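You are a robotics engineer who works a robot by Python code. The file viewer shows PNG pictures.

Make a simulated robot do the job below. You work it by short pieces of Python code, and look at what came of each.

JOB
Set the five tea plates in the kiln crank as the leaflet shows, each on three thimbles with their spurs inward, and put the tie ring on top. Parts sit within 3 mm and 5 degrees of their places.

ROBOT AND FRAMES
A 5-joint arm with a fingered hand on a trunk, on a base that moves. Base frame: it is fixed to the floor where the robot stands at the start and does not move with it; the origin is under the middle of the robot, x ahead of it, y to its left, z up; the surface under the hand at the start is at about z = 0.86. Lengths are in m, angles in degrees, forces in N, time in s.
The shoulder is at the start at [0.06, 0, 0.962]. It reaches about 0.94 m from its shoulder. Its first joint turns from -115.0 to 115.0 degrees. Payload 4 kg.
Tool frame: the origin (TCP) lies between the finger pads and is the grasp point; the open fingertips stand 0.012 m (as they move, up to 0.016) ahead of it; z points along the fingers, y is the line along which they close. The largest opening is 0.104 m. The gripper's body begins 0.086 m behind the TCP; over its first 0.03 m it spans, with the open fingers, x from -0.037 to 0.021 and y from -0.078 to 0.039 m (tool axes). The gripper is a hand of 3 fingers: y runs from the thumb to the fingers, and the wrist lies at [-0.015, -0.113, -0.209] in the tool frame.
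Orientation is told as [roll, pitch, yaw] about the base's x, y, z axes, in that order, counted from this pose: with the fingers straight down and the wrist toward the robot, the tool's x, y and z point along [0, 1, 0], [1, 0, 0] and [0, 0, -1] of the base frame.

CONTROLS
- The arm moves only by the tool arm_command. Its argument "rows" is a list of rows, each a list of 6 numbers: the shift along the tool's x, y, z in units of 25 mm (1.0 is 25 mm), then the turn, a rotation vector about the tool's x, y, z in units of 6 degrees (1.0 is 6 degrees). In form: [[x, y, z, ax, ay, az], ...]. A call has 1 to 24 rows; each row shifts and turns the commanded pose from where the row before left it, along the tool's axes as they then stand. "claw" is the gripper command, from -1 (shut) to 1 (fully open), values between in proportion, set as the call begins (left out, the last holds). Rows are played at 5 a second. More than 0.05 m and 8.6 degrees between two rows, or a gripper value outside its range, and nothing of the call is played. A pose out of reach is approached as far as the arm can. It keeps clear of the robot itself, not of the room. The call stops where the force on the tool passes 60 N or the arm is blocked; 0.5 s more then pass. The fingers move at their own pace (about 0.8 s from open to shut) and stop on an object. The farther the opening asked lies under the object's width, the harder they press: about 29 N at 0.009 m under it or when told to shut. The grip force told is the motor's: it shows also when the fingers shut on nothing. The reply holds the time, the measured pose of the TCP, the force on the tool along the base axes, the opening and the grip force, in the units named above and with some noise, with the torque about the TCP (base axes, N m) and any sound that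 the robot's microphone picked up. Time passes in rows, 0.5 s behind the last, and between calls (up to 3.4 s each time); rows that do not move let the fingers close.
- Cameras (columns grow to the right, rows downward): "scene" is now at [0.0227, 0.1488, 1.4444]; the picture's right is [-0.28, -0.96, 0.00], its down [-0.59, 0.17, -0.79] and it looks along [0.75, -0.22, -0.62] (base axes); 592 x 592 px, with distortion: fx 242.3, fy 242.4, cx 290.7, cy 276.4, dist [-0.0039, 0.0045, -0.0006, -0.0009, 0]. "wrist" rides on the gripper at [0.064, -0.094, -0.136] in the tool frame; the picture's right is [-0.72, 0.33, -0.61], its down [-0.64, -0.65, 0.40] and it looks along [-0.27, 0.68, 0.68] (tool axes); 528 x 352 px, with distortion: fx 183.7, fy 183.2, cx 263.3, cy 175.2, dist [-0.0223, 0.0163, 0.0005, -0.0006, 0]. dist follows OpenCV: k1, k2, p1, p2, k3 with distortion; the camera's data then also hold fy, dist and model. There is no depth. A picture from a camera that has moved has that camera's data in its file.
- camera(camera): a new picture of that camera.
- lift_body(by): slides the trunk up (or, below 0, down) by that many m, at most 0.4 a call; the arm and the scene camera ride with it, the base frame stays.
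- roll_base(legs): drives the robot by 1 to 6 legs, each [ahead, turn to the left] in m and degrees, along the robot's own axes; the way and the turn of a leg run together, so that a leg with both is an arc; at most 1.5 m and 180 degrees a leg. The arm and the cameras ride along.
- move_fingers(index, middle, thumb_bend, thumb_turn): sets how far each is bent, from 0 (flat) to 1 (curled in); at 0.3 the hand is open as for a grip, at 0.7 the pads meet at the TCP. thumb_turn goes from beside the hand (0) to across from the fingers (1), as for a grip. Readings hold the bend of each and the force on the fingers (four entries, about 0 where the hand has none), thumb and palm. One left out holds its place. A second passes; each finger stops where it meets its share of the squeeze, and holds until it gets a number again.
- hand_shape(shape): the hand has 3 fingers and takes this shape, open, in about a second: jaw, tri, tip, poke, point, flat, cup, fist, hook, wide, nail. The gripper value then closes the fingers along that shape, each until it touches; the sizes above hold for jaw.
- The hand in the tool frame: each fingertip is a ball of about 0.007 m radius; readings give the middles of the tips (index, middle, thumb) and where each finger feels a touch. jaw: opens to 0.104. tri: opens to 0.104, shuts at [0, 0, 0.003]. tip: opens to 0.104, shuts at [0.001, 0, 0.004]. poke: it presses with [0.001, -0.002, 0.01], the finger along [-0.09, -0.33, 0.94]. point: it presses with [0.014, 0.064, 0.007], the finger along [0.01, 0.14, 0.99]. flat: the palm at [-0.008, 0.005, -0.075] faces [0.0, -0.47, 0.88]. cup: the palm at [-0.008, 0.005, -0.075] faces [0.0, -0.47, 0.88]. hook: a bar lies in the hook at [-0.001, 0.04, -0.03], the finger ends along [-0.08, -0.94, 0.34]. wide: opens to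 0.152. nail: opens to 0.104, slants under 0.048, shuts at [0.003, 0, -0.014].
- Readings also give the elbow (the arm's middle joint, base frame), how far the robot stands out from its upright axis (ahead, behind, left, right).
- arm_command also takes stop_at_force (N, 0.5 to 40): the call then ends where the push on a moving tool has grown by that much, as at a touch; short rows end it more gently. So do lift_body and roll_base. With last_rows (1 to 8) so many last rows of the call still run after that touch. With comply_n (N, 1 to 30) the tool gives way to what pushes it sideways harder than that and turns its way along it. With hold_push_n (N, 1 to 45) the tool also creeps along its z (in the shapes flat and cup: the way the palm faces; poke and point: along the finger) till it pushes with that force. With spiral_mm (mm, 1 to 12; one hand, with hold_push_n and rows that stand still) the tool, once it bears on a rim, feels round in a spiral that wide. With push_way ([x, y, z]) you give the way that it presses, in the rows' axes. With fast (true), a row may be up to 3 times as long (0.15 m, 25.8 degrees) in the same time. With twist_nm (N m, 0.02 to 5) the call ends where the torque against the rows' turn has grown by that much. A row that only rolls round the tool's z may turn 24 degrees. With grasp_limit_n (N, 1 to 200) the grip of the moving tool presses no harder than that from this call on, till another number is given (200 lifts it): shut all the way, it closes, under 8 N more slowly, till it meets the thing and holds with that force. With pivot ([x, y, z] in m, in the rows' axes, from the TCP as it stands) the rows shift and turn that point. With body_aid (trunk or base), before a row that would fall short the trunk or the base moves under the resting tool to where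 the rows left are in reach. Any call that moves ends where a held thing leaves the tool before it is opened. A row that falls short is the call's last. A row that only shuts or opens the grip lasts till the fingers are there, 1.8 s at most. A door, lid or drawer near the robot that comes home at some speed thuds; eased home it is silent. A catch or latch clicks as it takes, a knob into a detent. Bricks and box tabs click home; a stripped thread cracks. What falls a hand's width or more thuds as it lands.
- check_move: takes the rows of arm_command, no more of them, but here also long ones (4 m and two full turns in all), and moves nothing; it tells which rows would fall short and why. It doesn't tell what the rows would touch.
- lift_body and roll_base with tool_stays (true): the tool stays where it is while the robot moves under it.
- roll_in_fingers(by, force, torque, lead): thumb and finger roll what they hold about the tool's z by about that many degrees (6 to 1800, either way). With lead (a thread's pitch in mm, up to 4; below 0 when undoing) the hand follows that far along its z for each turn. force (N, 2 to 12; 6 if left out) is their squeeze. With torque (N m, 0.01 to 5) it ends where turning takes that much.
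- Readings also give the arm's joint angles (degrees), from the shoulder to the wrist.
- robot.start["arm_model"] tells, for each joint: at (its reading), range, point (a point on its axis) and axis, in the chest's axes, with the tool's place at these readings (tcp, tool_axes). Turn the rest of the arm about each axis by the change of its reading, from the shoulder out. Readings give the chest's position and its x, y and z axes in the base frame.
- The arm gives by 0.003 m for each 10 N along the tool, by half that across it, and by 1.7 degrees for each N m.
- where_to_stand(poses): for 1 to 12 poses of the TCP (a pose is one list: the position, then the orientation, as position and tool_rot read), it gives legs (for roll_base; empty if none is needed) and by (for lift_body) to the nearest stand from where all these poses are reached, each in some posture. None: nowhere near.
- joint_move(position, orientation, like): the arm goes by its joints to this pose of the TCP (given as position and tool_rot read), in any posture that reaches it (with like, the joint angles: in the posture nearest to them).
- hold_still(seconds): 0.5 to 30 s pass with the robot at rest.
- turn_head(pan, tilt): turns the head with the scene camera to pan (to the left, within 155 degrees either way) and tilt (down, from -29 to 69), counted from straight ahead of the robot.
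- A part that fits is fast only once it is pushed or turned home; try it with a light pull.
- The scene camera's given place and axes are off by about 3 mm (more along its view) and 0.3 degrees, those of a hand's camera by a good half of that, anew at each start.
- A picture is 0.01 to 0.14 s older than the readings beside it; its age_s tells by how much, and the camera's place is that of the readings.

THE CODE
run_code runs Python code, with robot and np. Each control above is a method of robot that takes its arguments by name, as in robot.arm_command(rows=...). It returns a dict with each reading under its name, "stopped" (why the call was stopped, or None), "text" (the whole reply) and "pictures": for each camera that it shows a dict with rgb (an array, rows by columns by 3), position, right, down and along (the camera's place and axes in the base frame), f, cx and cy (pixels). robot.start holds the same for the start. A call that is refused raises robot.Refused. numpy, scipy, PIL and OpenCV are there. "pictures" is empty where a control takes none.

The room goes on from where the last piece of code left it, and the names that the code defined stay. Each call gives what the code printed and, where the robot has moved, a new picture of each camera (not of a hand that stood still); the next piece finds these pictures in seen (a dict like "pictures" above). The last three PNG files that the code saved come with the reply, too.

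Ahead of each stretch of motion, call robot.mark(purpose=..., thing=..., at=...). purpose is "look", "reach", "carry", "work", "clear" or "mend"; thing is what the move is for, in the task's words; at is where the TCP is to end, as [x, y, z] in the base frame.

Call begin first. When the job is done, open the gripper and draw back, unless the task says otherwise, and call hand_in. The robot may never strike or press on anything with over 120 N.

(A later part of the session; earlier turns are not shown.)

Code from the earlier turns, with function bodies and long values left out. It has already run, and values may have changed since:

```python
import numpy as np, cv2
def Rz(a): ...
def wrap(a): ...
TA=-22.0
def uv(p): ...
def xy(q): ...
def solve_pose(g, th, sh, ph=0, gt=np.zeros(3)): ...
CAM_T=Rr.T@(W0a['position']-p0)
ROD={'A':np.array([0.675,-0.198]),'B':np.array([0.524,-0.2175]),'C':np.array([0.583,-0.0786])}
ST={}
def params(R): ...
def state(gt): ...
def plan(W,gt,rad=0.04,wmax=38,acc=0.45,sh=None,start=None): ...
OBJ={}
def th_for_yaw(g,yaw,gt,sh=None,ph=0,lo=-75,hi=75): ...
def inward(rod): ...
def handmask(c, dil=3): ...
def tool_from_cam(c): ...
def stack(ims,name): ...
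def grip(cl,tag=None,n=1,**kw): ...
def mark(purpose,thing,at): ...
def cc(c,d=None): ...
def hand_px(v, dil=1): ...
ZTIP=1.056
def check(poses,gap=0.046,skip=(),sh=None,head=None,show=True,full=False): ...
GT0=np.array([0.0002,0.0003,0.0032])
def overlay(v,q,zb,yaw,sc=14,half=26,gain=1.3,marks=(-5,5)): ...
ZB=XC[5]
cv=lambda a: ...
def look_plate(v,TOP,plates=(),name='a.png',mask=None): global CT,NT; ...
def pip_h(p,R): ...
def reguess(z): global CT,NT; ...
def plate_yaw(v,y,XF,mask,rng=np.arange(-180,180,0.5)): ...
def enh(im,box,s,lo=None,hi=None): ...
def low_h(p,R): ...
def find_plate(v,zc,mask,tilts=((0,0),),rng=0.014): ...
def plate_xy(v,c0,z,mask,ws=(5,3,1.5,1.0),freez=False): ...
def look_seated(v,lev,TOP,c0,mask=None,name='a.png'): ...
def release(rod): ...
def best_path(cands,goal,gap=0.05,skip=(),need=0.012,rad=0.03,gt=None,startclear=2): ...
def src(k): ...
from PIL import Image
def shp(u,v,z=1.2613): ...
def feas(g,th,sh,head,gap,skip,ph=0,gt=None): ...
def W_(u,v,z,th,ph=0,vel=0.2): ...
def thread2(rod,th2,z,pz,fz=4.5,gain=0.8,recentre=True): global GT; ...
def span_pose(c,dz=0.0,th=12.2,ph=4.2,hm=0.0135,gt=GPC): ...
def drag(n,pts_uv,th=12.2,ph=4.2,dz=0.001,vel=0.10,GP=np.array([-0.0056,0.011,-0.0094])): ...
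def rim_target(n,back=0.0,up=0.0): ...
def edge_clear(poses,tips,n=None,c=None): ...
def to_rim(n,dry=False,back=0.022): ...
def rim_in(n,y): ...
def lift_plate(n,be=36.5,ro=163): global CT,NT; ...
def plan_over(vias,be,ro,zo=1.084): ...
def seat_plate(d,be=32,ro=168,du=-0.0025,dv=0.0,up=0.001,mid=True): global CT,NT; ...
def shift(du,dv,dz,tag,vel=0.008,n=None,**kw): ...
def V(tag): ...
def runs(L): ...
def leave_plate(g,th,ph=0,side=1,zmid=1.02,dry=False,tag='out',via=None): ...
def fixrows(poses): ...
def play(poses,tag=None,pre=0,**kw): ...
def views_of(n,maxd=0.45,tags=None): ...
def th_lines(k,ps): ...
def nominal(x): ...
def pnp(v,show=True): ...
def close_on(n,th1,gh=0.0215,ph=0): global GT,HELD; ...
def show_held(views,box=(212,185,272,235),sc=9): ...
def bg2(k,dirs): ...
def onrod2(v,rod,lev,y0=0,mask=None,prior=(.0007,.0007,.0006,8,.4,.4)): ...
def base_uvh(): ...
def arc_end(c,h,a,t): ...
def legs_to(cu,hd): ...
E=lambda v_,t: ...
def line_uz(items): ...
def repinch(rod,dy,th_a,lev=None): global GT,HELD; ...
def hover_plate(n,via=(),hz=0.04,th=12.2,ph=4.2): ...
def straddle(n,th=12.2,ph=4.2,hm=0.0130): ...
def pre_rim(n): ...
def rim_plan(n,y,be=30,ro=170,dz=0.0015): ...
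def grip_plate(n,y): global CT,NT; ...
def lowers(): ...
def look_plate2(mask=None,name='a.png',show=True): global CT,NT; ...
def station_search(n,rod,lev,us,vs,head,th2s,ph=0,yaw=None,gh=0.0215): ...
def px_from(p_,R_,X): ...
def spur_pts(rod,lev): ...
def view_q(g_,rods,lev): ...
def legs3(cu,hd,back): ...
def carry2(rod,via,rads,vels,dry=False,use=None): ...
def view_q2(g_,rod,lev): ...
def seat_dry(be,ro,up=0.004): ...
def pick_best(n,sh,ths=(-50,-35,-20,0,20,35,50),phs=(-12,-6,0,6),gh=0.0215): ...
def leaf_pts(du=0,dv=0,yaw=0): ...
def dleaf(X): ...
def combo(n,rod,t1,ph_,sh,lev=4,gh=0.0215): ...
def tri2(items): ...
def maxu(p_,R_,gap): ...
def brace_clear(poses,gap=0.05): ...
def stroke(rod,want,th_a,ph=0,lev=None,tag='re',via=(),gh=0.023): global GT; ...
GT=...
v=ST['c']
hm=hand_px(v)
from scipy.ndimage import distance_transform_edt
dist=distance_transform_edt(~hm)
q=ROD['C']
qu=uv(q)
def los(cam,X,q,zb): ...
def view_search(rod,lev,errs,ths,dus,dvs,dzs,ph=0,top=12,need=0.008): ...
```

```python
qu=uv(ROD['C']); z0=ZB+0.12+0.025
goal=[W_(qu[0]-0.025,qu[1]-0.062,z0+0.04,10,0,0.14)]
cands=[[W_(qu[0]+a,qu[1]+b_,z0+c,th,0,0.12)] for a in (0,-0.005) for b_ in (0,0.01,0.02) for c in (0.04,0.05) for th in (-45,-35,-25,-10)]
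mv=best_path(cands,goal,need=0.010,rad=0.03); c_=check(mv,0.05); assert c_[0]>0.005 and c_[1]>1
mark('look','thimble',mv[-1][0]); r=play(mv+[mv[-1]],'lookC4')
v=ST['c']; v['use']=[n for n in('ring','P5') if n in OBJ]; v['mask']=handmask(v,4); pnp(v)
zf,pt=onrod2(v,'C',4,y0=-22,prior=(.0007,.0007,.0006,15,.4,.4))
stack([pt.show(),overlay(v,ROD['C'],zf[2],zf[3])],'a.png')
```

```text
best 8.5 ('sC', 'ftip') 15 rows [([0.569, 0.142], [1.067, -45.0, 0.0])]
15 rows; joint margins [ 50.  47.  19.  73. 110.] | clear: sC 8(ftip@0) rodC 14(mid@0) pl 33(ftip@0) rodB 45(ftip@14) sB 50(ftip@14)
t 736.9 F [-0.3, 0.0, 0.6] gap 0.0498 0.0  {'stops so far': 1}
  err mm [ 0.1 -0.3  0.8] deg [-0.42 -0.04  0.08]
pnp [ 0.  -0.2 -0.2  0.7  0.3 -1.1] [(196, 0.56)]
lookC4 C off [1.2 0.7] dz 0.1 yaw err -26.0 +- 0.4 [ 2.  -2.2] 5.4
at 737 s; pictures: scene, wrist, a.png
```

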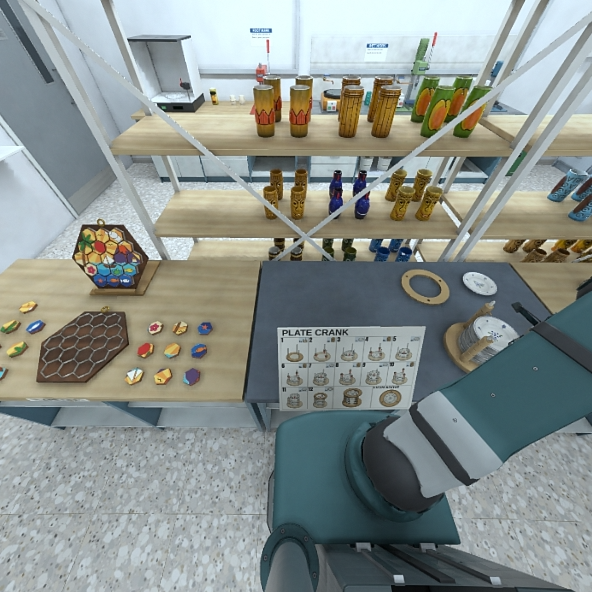

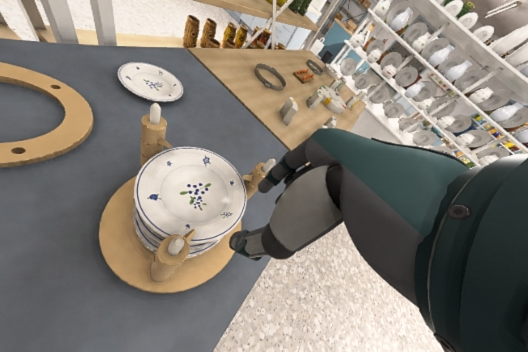

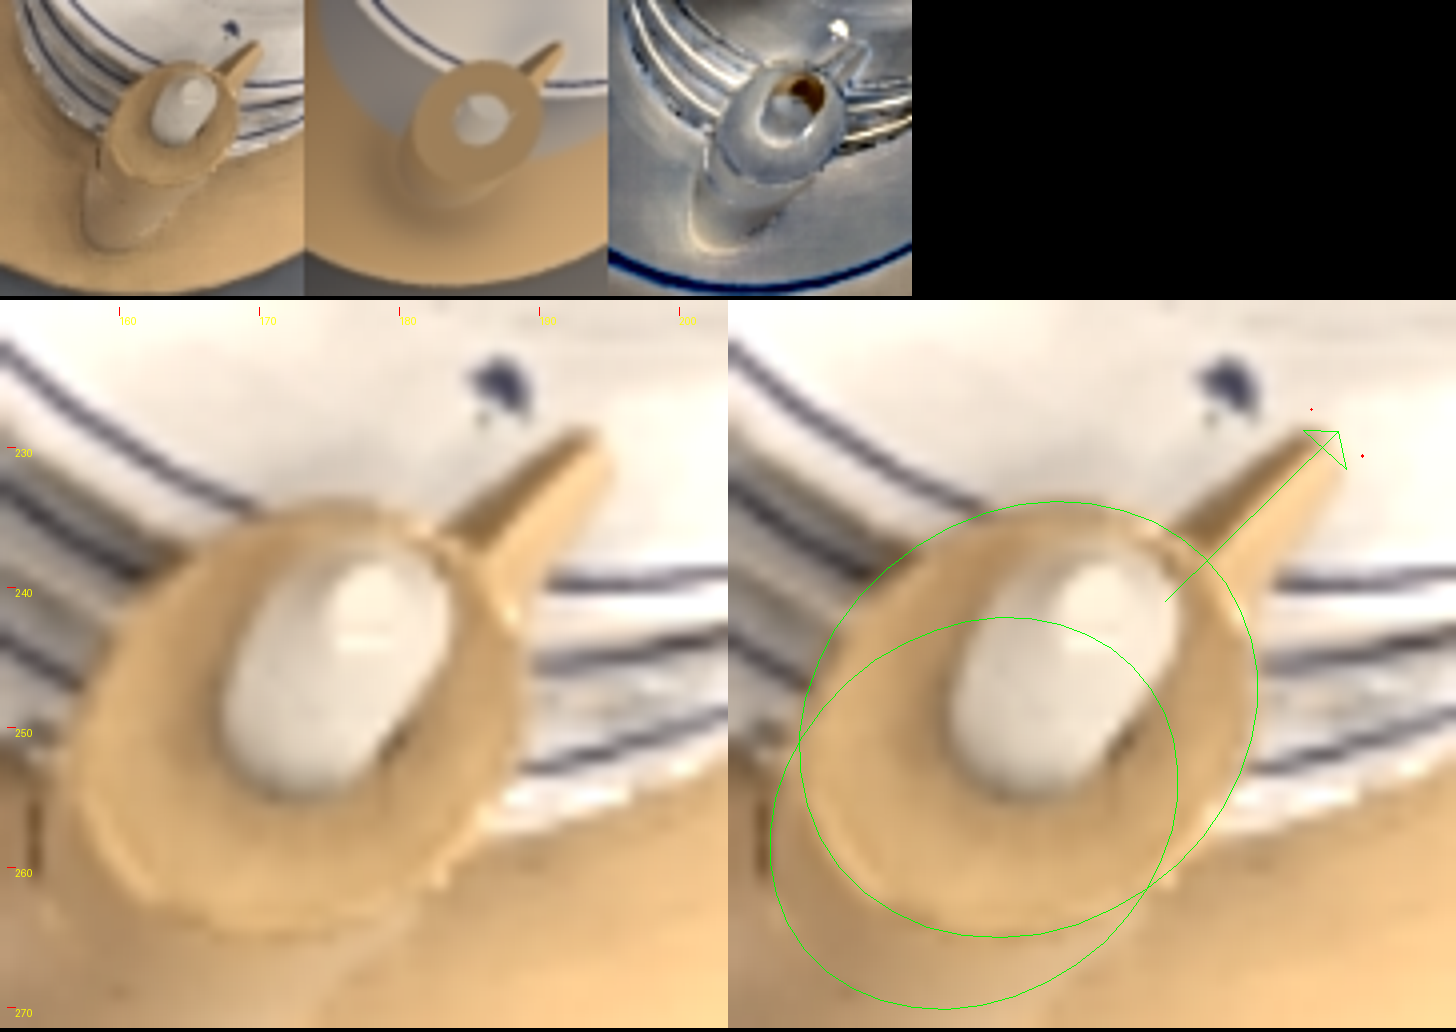

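```python
m=hand_px(v).copy()
k=cc(v); 
import cv2
tip=np.array([[*ROD['C'],z_] for z_ in np.linspace(ZB+0.152,ZTIP,6)])
pp=px_from(*tool_from_cam(v),tip)
mm=np.zeros(m.shape,np.uint8)
for a_ in pp: cv2.circle(mm,(int(round(a_[0])),int(round(a_[1]))),8,1,-1)
zf,pt=onrod2(v,'C',4,y0=-26,mask=m|(mm>0),prior=(.0007,.0007,.0006,15,.05,.05))
for rod in 'AB': onrod2(v,rod,4)
qu=uv(ROD['C'])
for th_a in (-5,-12,-20):
    for via in ([],[W_(qu[0]-0.005,qu[1]-0.008,ZB+0.12+0.026+0.042,th_a,0,0.12)]):
        mv=plan([list(w) for w in via]+[[*ROD['C'],ZB+0.12+0.026,th_a,0,0.05]],GT0,wmax=25,rad=0.012); print(th_a,len(via),end=' '); check(mv,0.05)
```

```text
lookC4 C off [0.6 0.9] dz 0.8 yaw err -25.7 +- 0.4 [ 0.1 -0.1] 5.2
lookC4 A off [-0.4  0.9] dz -0.7 yaw err 2.8 +- 0.6 [0.5 0.1] 3.8
lookC4 B off [0.6 0.2] dz -0.4 yaw err -1.8 +- 0.8 [ 0.2 -0. ] 3.6
-5 0 9 rows; joint margins [ 50.  51.  33. 109. 157.] | clear: rodC 5(mid@8) sC 6(ttip@6) pl 28(ftip@8) rodB 47(finger@0) sB 51(ftip@0)
-5 1 11 rows; joint margins [ 50.  47.  33. 109. 157.] | clear: rodC 5(mid@10) sC 10(ftip@10) pl 28(ftip@10) rodB 48(ftip@0) sB 53(ftip@0)
-12 0 10 rows; joint margins [ 50.  51.  32. 107. 153.] | clear: rodC 5(mid@9) sC 8(ttip@7) pl 28(ftip@9) rodB 46(ftip@0) sB 51(ftip@0)
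-12 1 13 rows; joint margins [ 50.  47.  32. 107. 153.] | clear: rodC 5(mid@12) sC 10(ftip@12) pl 28(ftip@12) rodB 47(ftip@0) sB 52(ftip@0)
-20 0 13 rows; joint margins [ 50.  51.  30. 103. 141.] | clear: rodC 5(mid@12) sC 10(ttip@10) pl 28(ftip@12) rodB 46(ftip@0) sB 50(ftip@0)
-20 1 16 rows; joint margins [ 50.  47.  30. 103. 141.] | clear: rodC 5(mid@15) sC 10(ftip@15) pl 28(ftip@15) rodB 47(ftip@0) sB 51(ftip@0)
at 737 s; pictures: none, as the robot has not moved
```

```python
ok=stroke('C',25,-12,gh=0.026,tag='reC4b',via=[W_(qu[0]-0.008,qu[1]-0.015,ZB+0.12+0.026+0.036,-8,0,0.12)])
print(ok, ST['r']['finger forces'], state(GT))
```

```text
12 rows; joint margins [ 50.  48.  32. 107. 153.] | clear: rodC 5(mid@11) sC 10(ftip@11) pl 28(ftip@11) rodB 47(ftip@0) sB 52(ftip@0)
t 741.0 F [0.5, -0.2, 0.9] gap 0.0498 0.0  {'stops so far': 1}
  err mm [-1.7  0.2  0.9] deg [-0.04  0.05 -0.07]
pnp [-0.5  0.5 -0.2 -0.3  1.1  0.6] [(203, 0.3)]
pinch-rod along/across mm [-1.7 -1.5]
t 743.1 stop None p [0.5789, -0.0817, 1.0317] [-12.0, 0.0, -61.1] F [-0.1, -1.4, -0.5] [0.02, 0.0, 0.0] gap 0.0219 2.6
  tips [[0.0, 0.019, 0.0038], [-0.008, -0.0029, -0.0526], [-0.0001, -0.0182, 0.0029]] ff [3.4, 0.1, 0.0, 0.0, 3.0, 0.0]
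dy 34.371647938244124 theta -12.049191758327854 -> -53.18981033655292
24 rows; joint margins [ 57.  51.  18.  67. 106.] | clear: rodC 5(mid@8) pl 28(ftip@0) leaf 62(cam@23) sA 84(finger@0) rodA 89(finger@0)
t 746.0 F [-0.5, -0.7, 1.2] gap 0.0235 2.7  {'stops so far': 1}
t 748.5 F [-1.3, 0.0, 1.3] gap 0.0235 3.3  {'stops so far': 1}
  err mm [ 1.6 -0.6 -1.8] deg [0.17 0.06 0.15]
turned 34.5
True [2.9, 0.0, 0.1, 0.1, 3.2, 0.0] [  0.5819  -0.0824   1.0266 -53.0666   0.1238]
at 749 s; pictures: scene, wrist
```

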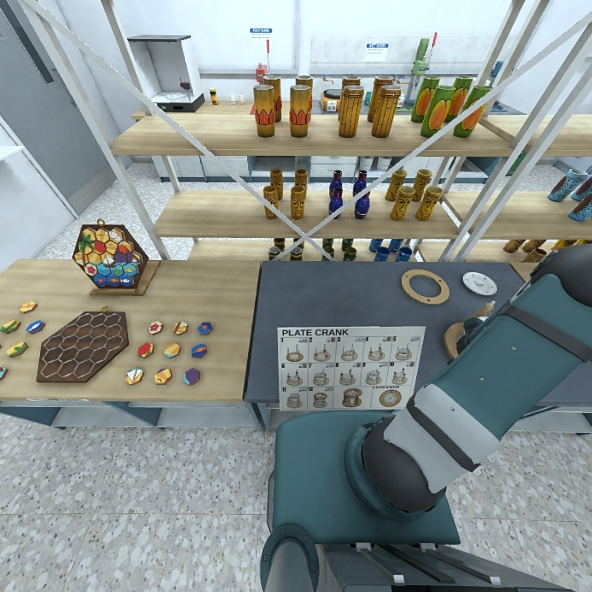

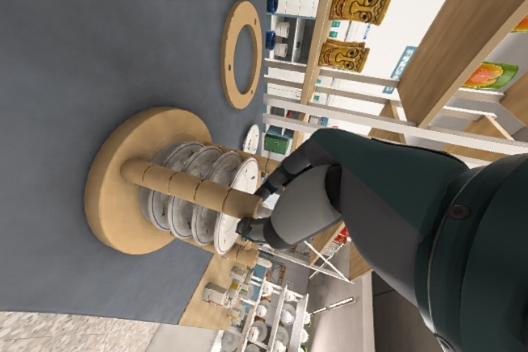

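```python
release('C')
view_search('C',4,(-4,4),(-30,-20,-10,0,10,20,30),np.arange(-0.08,0.121,0.02).round(2),np.arange(-0.06,0.061,0.02).round(2),(0.04,0.06,0.09),top=25)
```

```text
gap 0.0485 [0.0, 0.0, 0.0, 0.0, 0.0, 0.0]
(0.045, 0, np.float64(0.0), np.float64(-0.02), 0.04, np.float64(3.2), 9, -30, 63, 0.207) 10 rodC:ttip
(0.057, 0, np.float64(0.0), np.float64(-0.04), 0.04, np.float64(3.7), 19, -32, 68, 0.198) 12 rodC:ttip
(0.06, -10, np.float64(0.02), np.float64(-0.04), 0.04, np.float64(3.6), 14, -34, 63, 0.192) 10 rodC:ttip
(0.06, 10, np.float64(-0.02), np.float64(-0.04), 0.04, np.float64(2.8), 26, -20, 72, 0.203) 20 rodC:ttip
(0.06, 20, np.float64(-0.02), np.float64(-0.04), 0.04, np.float64(3.4), 16, -15, 73, 0.205) 14 rodC:ttip
(0.063, 0, np.float64(0.0), np.float64(-0.02), 0.06, np.float64(3.3), 14, -30, 65, 0.225) 26 rodC:ttip
(0.066, -10, np.float64(0.02), np.float64(-0.02), 0.06, np.float64(3.1), 10, -32, 60, 0.219) 23 rodC:ttip
(0.066, 20, np.float64(-0.02), np.float64(-0.02), 0.06, np.float64(2.1), 9, -17, 70, 0.231) 30 rodC:ttip
(0.069, -20, np.float64(0.04), np.float64(-0.04), 0.04, np.float64(2.2), 20, -33, 57, 0.183) 17 rodC:ttip
(0.069, -10, np.float64(0.04), np.float64(-0.04), 0.04, np.float64(4.3), 10, -45, 62, 0.193) 14 rodC:ttip
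(0.072, 0, np.float64(0.0), np.float64(-0.06), 0.04, np.float64(5.7), 29, -34, 73, 0.192) 25 rodC:ttip
(0.072, 0, np.float64(0.0), np.float64(-0.04), 0.06, np.float64(4.4), 22, -32, 70, 0.217) 27 rodC:ttip
(0.072, 10, np.float64(0.0), np.float64(-0.06), 0.04, np.float64(6.8), 19, -40, 77, 0.197) 20 rodC:ttip
(0.072, 10, np.float64(0.0), np.float64(-0.04), 0.06, np.float64(6.1), 12, -35, 73, 0.222) 24 rodC:ttip
(0.072, 20, np.float64(0.0), np.float64(-0.06), 0.04, np.float64(7.1), 9, -35, 79, 0.2) 18 rodC:ttip
(0.075, -10, np.float64(0.02), np.float64(-0.06), 0.04, np.float64(4.8), 29, -38, 68, 0.184) 27 rodC:ttip
(0.075, -10, np.float64(0.02), np.float64(-0.04), 0.06, np.float64(4.2), 23, -34, 65, 0.21) 26 rodC:ttip
(0.075, 0, np.float64(-0.02), np.float64(-0.06), 0.04, np.float64(3.2), 44, -17, 73, 0.192) 37 rodC:ttip
(0.075, 0, np.float64(0.02), np.float64(-0.06), 0.04, np.float64(6.4), 19, -51, 72, 0.193) 22 rodC:ttip
(0.075, 0, np.float64(0.02), np.float64(-0.04), 0.06, np.float64(5.8), 11, -44, 69, 0.218) 24 rodC:ttip
(0.075, 10, np.float64(-0.02), np.float64(-0.06), 0.04, np.float64(5.8), 34, -18, 77, 0.197) 30 rodC:ttip
(0.075, 10, np.float64(-0.02), np.float64(-0.04), 0.06, np.float64(4.1), 27, -20, 73, 0.222) 32 rodC:ttip
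(0.075, 20, np.float64(-0.02), np.float64(-0.06), 0.04, np.float64(6.6), 26, -9, 79, 0.201) 24 rodC:ttip
(0.075, 20, np.float64(-0.02), np.float64(-0.04), 0.06, np.float64(4.8), 17, -15, 75, 0.225) 28 rodC:ttip
(0.075, 30, np.float64(-0.02), np.float64(-0.06), 0.04, np.float64(5.6), 17, 3, 77, 0.202) 22 rodC:ttip
at 750 s; pictures: scene, wrist
```

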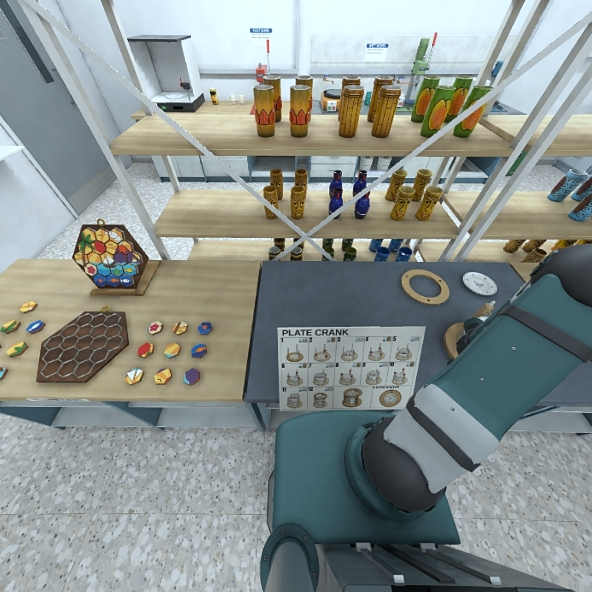

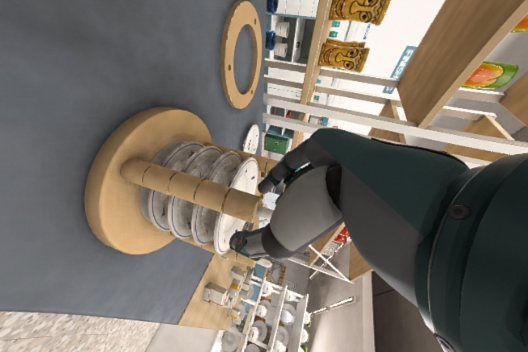

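```python
z0=ZB+0.12+0.025
goal=[W_(qu[0]+0.0,qu[1]-0.036,z0+0.055,0,0,0.14)]
cands=[[W_(qu[0]+a,qu[1]+b_,z0+c,th,0,0.12)] for a in (0,-0.005) for b_ in (0,0.01) for c in (0.03,0.04) for th in (-45,-35,-25,-10)]
mv=best_path(cands,goal,need=0.008,rad=0.03); c_=check(mv,0.05); assert c_[0]>0.005 and c_[1]>1
mark('clear','thimble',mv[-1][0]); r=play(mv+[mv[-1]],'lookC4b')
v=ST['c']; v['use']=[n for n in('ring','P5') if n in OBJ]; v['mask']=handmask(v,4); pnp(v)
def rodmask(v,rod,lev,rp=7):
    tip=np.array([[*ROD[rod],z_] for z_ in np.linspace(ZB+0.03*(lev+1)+0.004,ZTIP,6)]); pp=px_from(*tool_from_cam(v),tip); mm=np.zeros(v['rgb'].shape[:2],np.uint8)
    for a_ in pp: cv2.circle(mm,(int(round(a_[0])),int(round(a_[1]))),rp,1,-1)
    return hand_px(v)|(mm>0)
for rod in 'ABC': zf,pt=onrod2(v,rod,4)
zf,pt=onrod2(v,'C',4,mask=rodmask(v,'C',4,5),prior=(.0007,.0007,.0006,15,.05,.05))
stack([pt.show(),overlay(v,ROD['C'],ZB+0.12,inward('C'))],'a.png')
```

```text
best 10.5 ('sC', 'ttip') 12 rows [([0.569, 0.152], [1.067, -45.0, 0.0])]
12 rows; joint margins [ 54.  46.  18.  70. 108.] | clear: sC 10(ttip@0) rodC 17(mid@0) pl 36(ftip@0) leaf 62(cam@0) rodB 80(ftip@11)
t 752.6 F [0.1, -0.9, 0.5] gap 0.0493 0.0  {'stops so far': 1}
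  err mm [-0.5  0.3 -0. ] deg [-0.31 -0.02  0.03]
pnp [-0.5  0.5  0.3  0.9 -0.9 -0.5] [(236, 0.37)]
lookC4b A off [-0.4  1.3] dz -0.8 yaw err 3.4 +- 0.9 [0.2 0.1] 4.5
lookC4b B off [ 0.6 -0.3] dz -0.2 yaw err 2.9 +- 0.8 [0. 0.] 2.2
lookC4b C off [1.8 1.1] dz -0.5 yaw err -4.1 +- 1.1 [ 0.4 -0.6] 5.2
lookC4b C off [1.4 0.9] dz -0.3 yaw err -2.3 +- 1.1 [ 0. -0.] 5.0
at 753 s; pictures: scene, wrist, a.png
```

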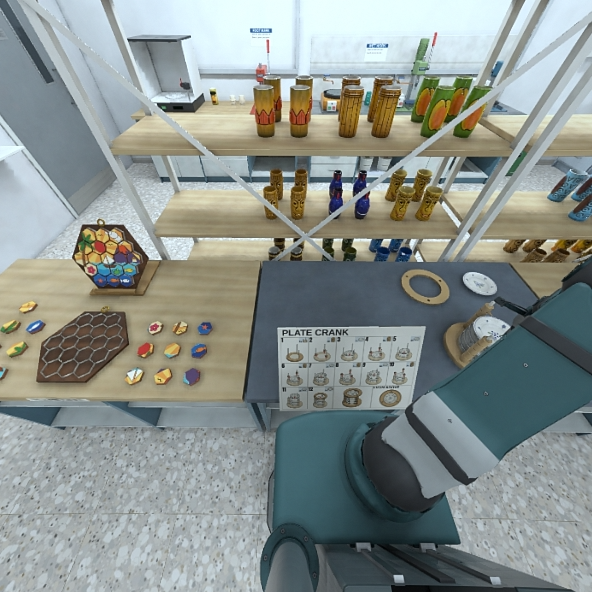

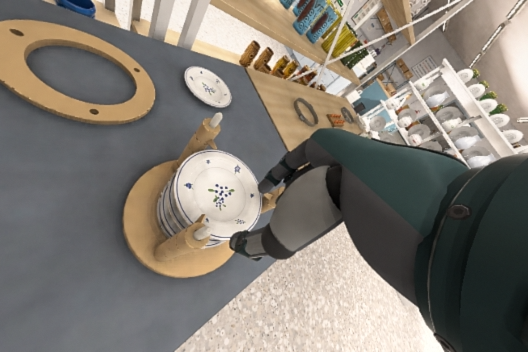

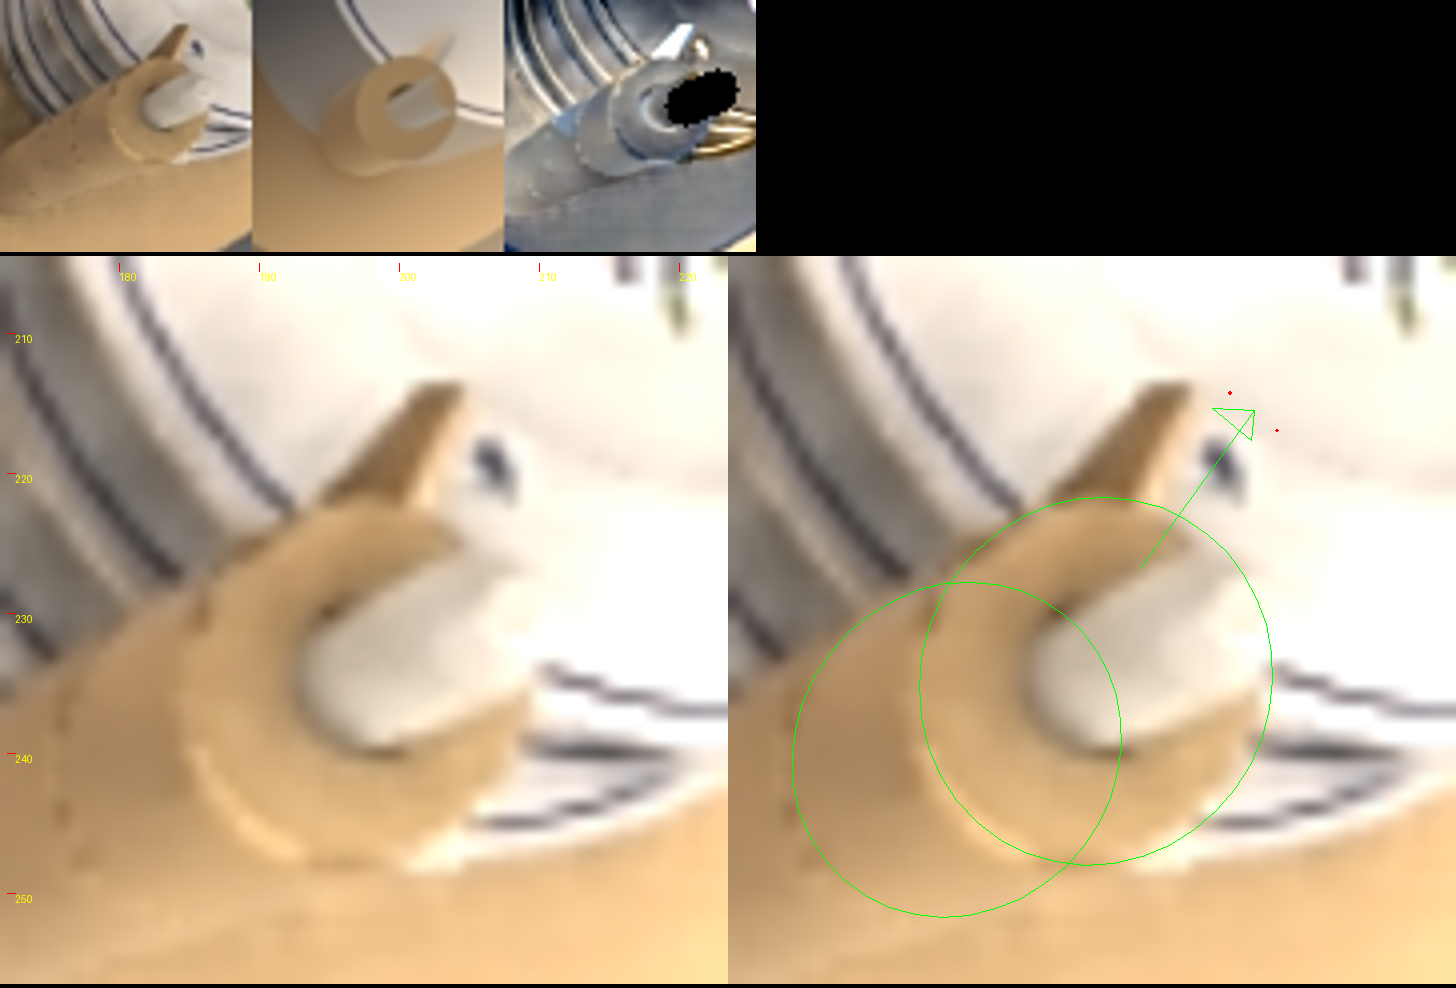

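```python
for y0 in (6,10,14):
    zf,pt=onrod2(v,'C',4,y0=y0,mask=rodmask(v,'C',4,5),prior=(.0007,.0007,.0006,15,.05,.05))
zf,pt=onrod2(v,'C',4,y0=10,prior=(.0007,.0007,.0006,15,.4,.4))
stack([pt.show(),overlay(v,zf[:2],zf[2],zf[3])],'a.png')
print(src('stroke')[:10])
import inspect
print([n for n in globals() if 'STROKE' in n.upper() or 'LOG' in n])
```

```text
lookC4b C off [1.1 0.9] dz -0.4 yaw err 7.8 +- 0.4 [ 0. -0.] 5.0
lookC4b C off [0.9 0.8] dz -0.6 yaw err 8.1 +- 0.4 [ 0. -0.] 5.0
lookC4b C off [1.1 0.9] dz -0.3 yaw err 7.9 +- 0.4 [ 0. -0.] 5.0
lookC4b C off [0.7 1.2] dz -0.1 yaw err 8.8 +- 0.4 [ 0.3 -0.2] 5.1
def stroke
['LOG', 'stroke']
at 753 s; pictures: a.png
```

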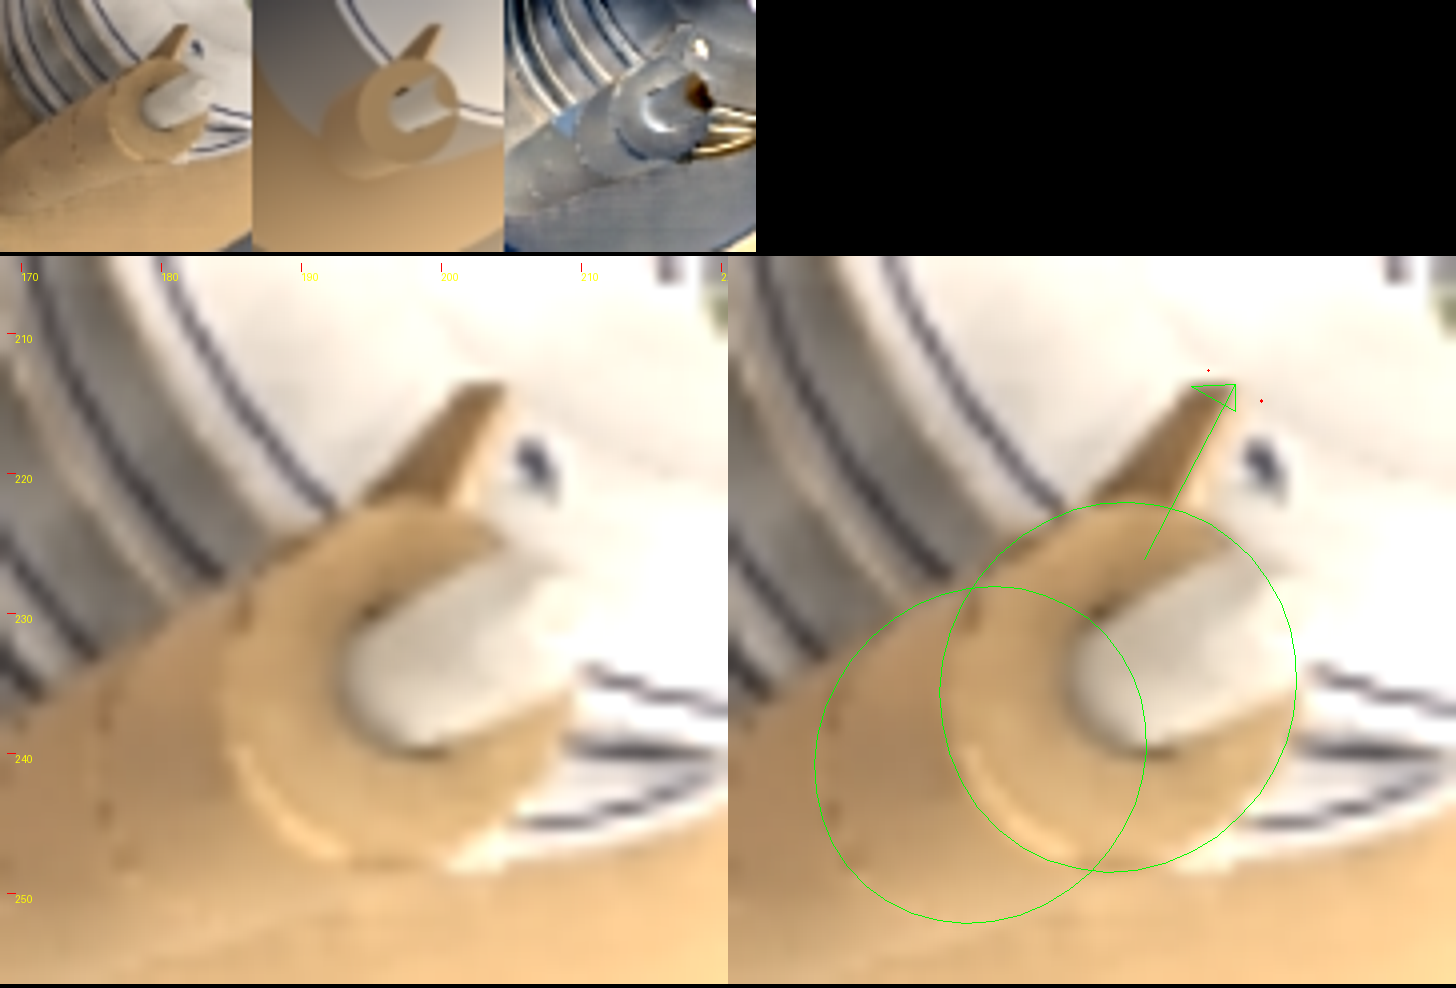

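```python
q=ROD['C']; zb=ZB+0.12
for th,ph in [(-40,0),(-30,0),(-22,0),(15,0),(20,0),(25,0),(30,0),(35,0),(40,0),(50,0),(20,10),(25,10),(30,10),(20,20),(25,20),(30,20),(20,-10),(30,-10)]:
    p_,R_,yw_,al=solve_pose(np.r_[q,zb+0.026],th,ST['sh'],ph,GT0); cam=p_+R_@CAM_T; out=[]
    for e in (8,0):
        a=np.radians(inward('C')+e); X=np.array([[*(q+r_*np.array([np.cos(a),np.sin(a)])),zb+0.017] for r_ in (0.023,0.029)]); P2=px_from(p_,R_,X)
        out.append(((los(cam,X,q,zb)*1000).round(1).tolist(),P2[1].round(0).tolist()))
    dd=np.r_[q,zb+0.02]-cam; f_=feas([*q,zb+0.026],th,ST['sh'],ST['head'],0.026,['sC'],ph=ph)
    print(th,ph,'yaw',round(yw_-TA,1),'rel',round(float(wrap(inward('C')+8-yw_))),'az',round(float(wrap(np.degrees(np.arctan2(dd[1],dd[0]))-inward('C')))),'dep',round(np.degrees(np.arcsin(-dd[2]/np.linalg.norm(dd)))),out,round(f_[0]*1000,1),f_[1])
```

```text
-40 0 yaw -11.5 rel -41 az -6 dep 23 [([-7.5, -6.4], [258.0, 204.0]), ([-10.3, -9.8], [258.0, 208.0])] 6.7 rodC:ftip
-30 0 yaw -19.1 rel -33 az -11 dep 31 [([-5.9, -3.7], [261.0, 202.0]), ([-8.7, -6.1], [261.0, 205.0])] 5.5 rodC:mid
-22 0 yaw -26.9 rel -25 az -16 dep 37 [([-4.1, -0.1], [263.0, 199.0]), ([-6.2, -1.8], [263.0, 203.0])] 4.7 rodC:mid
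15 0 yaw -76.1 rel 24 az -30 dep 58 [([3.2, 8.5], [252.0, 189.0]), ([2.3, 6.7], [255.0, 190.0])] 6.7 rodC:ftip
20 0 yaw -81.9 rel 30 az -29 dep 59 [([3.1, 8.4], [250.0, 190.0]), ([2.3, 5.9], [253.0, 190.0])] 6.7 rodC:ftip
25 0 yaw -87.0 rel 35 az -26 dep 59 [([3.1, 7.8], [248.0, 191.0]), ([2.3, 4.9], [251.0, 191.0])] 6.7 rodC:ftip
30 0 yaw -91.5 rel 39 az -23 dep 58 [([2.4, 6.6], [246.0, 192.0]), ([1.7, 3.7], [250.0, 192.0])] 6.7 rodC:ftip
35 0 yaw -95.4 rel 43 az -19 dep 57 [([1.9, 5.4], [245.0, 194.0]), ([1.1, 2.3], [249.0, 193.0])] 6.7 rodC:ftip
40 0 yaw -98.6 rel 46 az -15 dep 56 [([1.1, 4.1], [244.0, 195.0]), ([0.0, 1.0], [248.0, 194.0])] 6.7 rodC:ftip
50 0 yaw -103.8 rel 51 az -9 dep 51 [([-0.9, 1.9], [244.0, 199.0]), ([-2.0, -1.3], [247.0, 197.0])] 6.7 rodC:ftip
20 10 yaw -88.4 rel 36 az -38 dep 68 [([5.7, 11.1], [248.0, 187.0]), ([5.1, 9.6], [252.0, 187.0])] 6.4 rodC:ftip
25 10 yaw -93.9 rel 42 az -32 dep 68 [([5.3, 10.2], [246.0, 188.0]), ([4.8, 8.3], [250.0, 188.0])] 6.4 rodC:ftip
30 10 yaw -98.4 rel 46 az -26 dep 68 [([4.8, 8.4], [244.0, 190.0]), ([3.1, 6.6], [248.0, 189.0])] 6.4 rodC:ftip
20 20 yaw -99.6 rel 47 az -57 dep 78 [([7.9, 13.5], [244.0, 185.0]), ([7.6, 13.1], [248.0, 184.0])] 5.6 rodC:ftip
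25 20 yaw -105.0 rel 53 az -43 dep 78 [([7.4, 13.0], [242.0, 187.0]), ([7.1, 12.7], [245.0, 186.0])] 5.5 rodC:ftip
30 20 yaw -108.8 rel 57 az -28 dep 77 [([6.7, 12.3], [240.0, 190.0]), ([6.5, 11.4], [244.0, 188.0])] 5.5 rodC:ftip
20 -10 yaw -77.9 rel 26 az -23 dep 49 [([0.3, 5.4], [250.0, 193.0]), ([-0.9, 4.3], [253.0, 194.0])] 6.4 rodC:ftip
30 -10 yaw -87.0 rel 35 az -20 dep 49 [([-0.2, 4.9], [247.0, 195.0]), ([-1.3, 3.0], [251.0, 195.0])] 6.4 rodC:ftip
at 753 s; pictures: none, as the robot has not moved
```

```python
q=ROD['C']+[0.0006,0.0006]; zg=ZB+0.12+0.0255
goal=[[*q,zg+0.012,20,10,0.09],[*q,zg,20,10,0.04]]
cands=[[]]+[[W_(qu[0]+a,qu[1]+b_,zg+c,18,9,0.12)] for a in (0,-0.005) for b_ in (0,-0.01) for c in (0.03,0.04)]
mv=best_path(cands,goal,need=0.008,rad=0.012); c_=check(mv,0.05); assert c_[0]>0.005 and c_[1]>1
mark('mend','thimble',mv[-1][0]); r=play(mv+[mv[-1]],'reC4c',stop_at_force=4); assert r['stopped'] is None
v=ST['c']; v['use']=[n for n in('ring','P5') if n in OBJ]; v['mask']=handmask(v,4); pnp(v)
zf,pt=onrod2(v,'C',4,y0=8)
p_,R_=tool_from_cam(v); off=Rz(-params(R_)[0])[:2,:2]@((p_+R_@GT0)[:2]-zf[:2]); print('pinch-thimble along/across mm',(off*1000).round(1))
stack([pt.show(),overlay(v,zf[:2],zf[2],zf[3])],'a.png')
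```

```text
best 8.5 ('sC', 'ftip') 9 rows [([0.569, 0.142], [1.057, 18.0, 9.0])]
9 rows; joint margins [ 54.  48.  33. 109. 133.] | clear: sC 8(ftip@7) rodC 10(mid@8) pl 22(ftip@8) sB 72(finger@8) rodB 78(finger@8)
t 756.0 F [-0.4, 0.5, 0.0] gap 0.0493 0.0  {'stops so far': 1}
  err mm [ 0.4  0.2 -1.2] deg [-0.08  0.01  0.1 ]
pnp [-0.4 -0.1  0.5 -0.4 -0.  -1.3] [(223, 0.39)]
reC4c C off [1.  0.2] dz -0.9 yaw err 9.2 +- 0.4 [-0.2 -0.4] 4.3
pinch-thimble along/across mm [-0.4 -0.5]
at 756 s; pictures: scene, wrist, a.png
```

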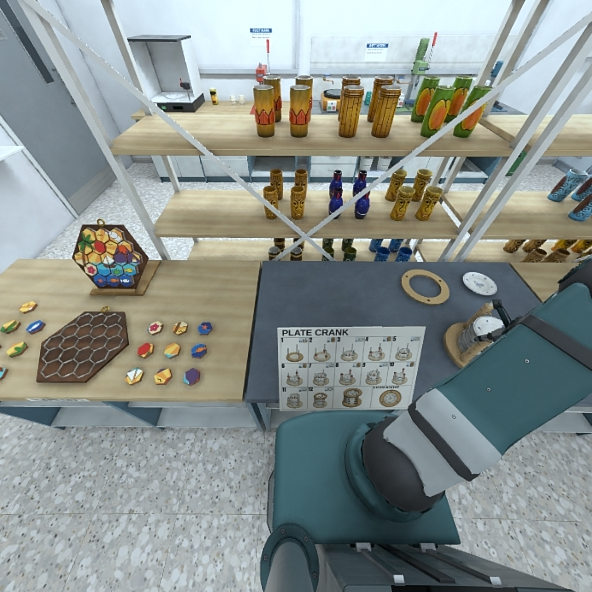

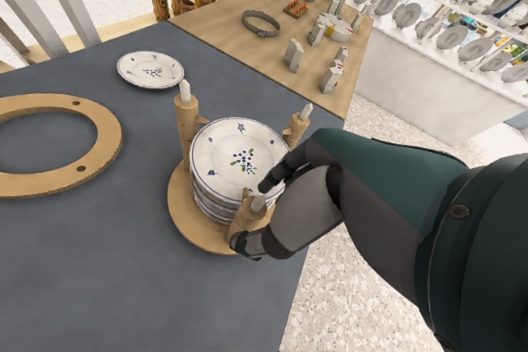

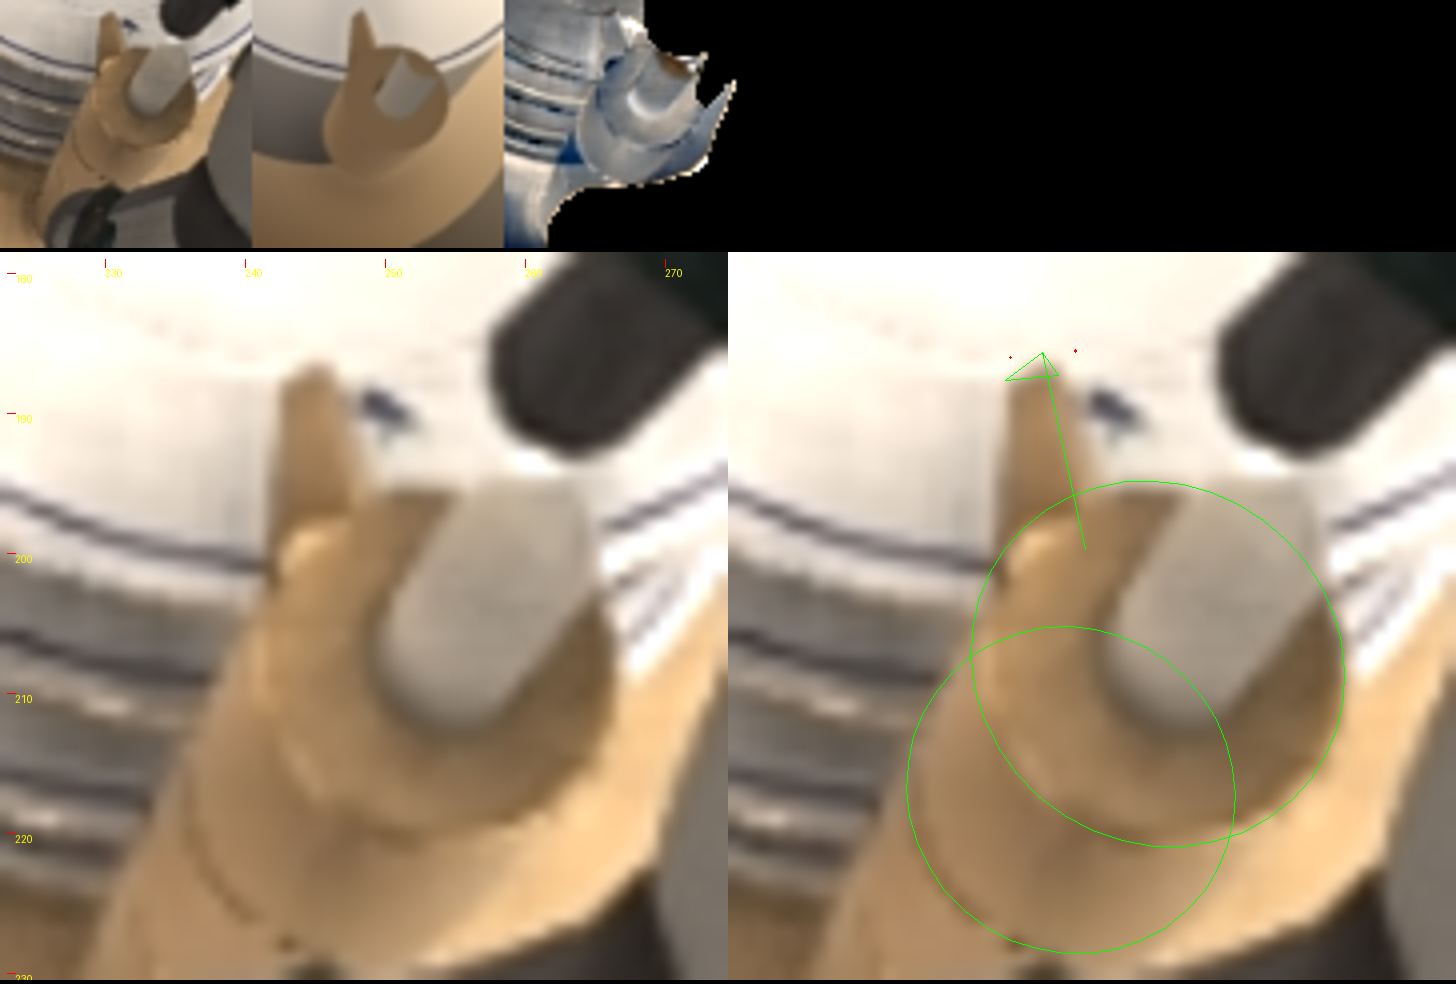

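```python
mark('mend','thimble',ST['p']); grip(-1,'regripC4c',grasp_limit_n=5)
v=ST['c']; v['use']=[n for n in('ring','P5') if n in OBJ]; v['mask']=handmask(v,4); pnp(v)
zf,pt=onrod2(v,'C',4,y0=8); e=float(wrap(zf[3]-inward('C')))
stack([pt.show(),overlay(v,zf[:2],zf[2],zf[3])],'b.png')
yw=params(ST['R'])[0]; s=state(GT0); GT=GT0.copy()
if 3<e<14:
    th_b=th_for_yaw(s[:3],yw-e,GT,ph=10); print('theta',s[3],'->',th_b)
    poses=plan([[*s[:3],th_b,10,0.02]],GT,wmax=12); c_=check(poses,0.026,skip=['sC']); assert c_[0]>0.003
    play(poses+[poses[-1]],'turnC4c'); print('turned',round(params(ST['R'])[0]-yw,1))
    v=ST['c']; v['use']=[n for n in('ring','P5') if n in OBJ]; v['mask']=handmask(v,4); pnp(v)
    zf,pt=onrod2(v,'C',4,y0=0); stack([pt.show(),overlay(v,zf[:2],zf[2],inward('C'))],'a.png')
```

```text
t 757.9 stop None p [0.5796, -0.0833, 1.031] [20.1, 9.8, -110.2] F [0.1, -2.0, -0.1] [-0.01, 0.01, 0.01] gap 0.0218 5.1
  tips [[-0.0001, 0.0171, 0.0049], [-0.0092, -0.0044, -0.0517], [0.0008, -0.02, 0.0039]] ff [6.0, 0.0, 0.0, 0.0, 3.8, 0.1]
pnp [-0.3  0.4  0.   0.2  0.8 -0.7] [(222, 0.42)]
regripC4c C off [0.6 0.4] dz -1.0 yaw err 9.8 +- 0.4 [-0.6 -0.7] 4.0
theta 20.06309323001186 -> 29.54768775885501
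7 rows; joint margins [ 54.  52.  27. 104. 120.] | clear: rodC 7(ftip@6) pl 23(ftip@2) sB 77(finger@0) rodB 84(finger@0) sA 114(finger@0)
t 759.7 F [0.3, -2.4, 0.4] gap 0.0214 5.0  {'stops so far': 1}
  err mm [-0.3  0.2  0.3] deg [0.08 0.13 0.15]
turned -9.6
pnp [ 0.1 -0.2  0.3  0.1  0.1 -0.3] [(214, 0.36)]
turnC4c C off [0.1 0.4] dz -0.6 yaw err 1.6 +- 0.3 [ 0.3 -0.5] 3.5
at 760 s; pictures: scene, wrist, b.png, a.png
```

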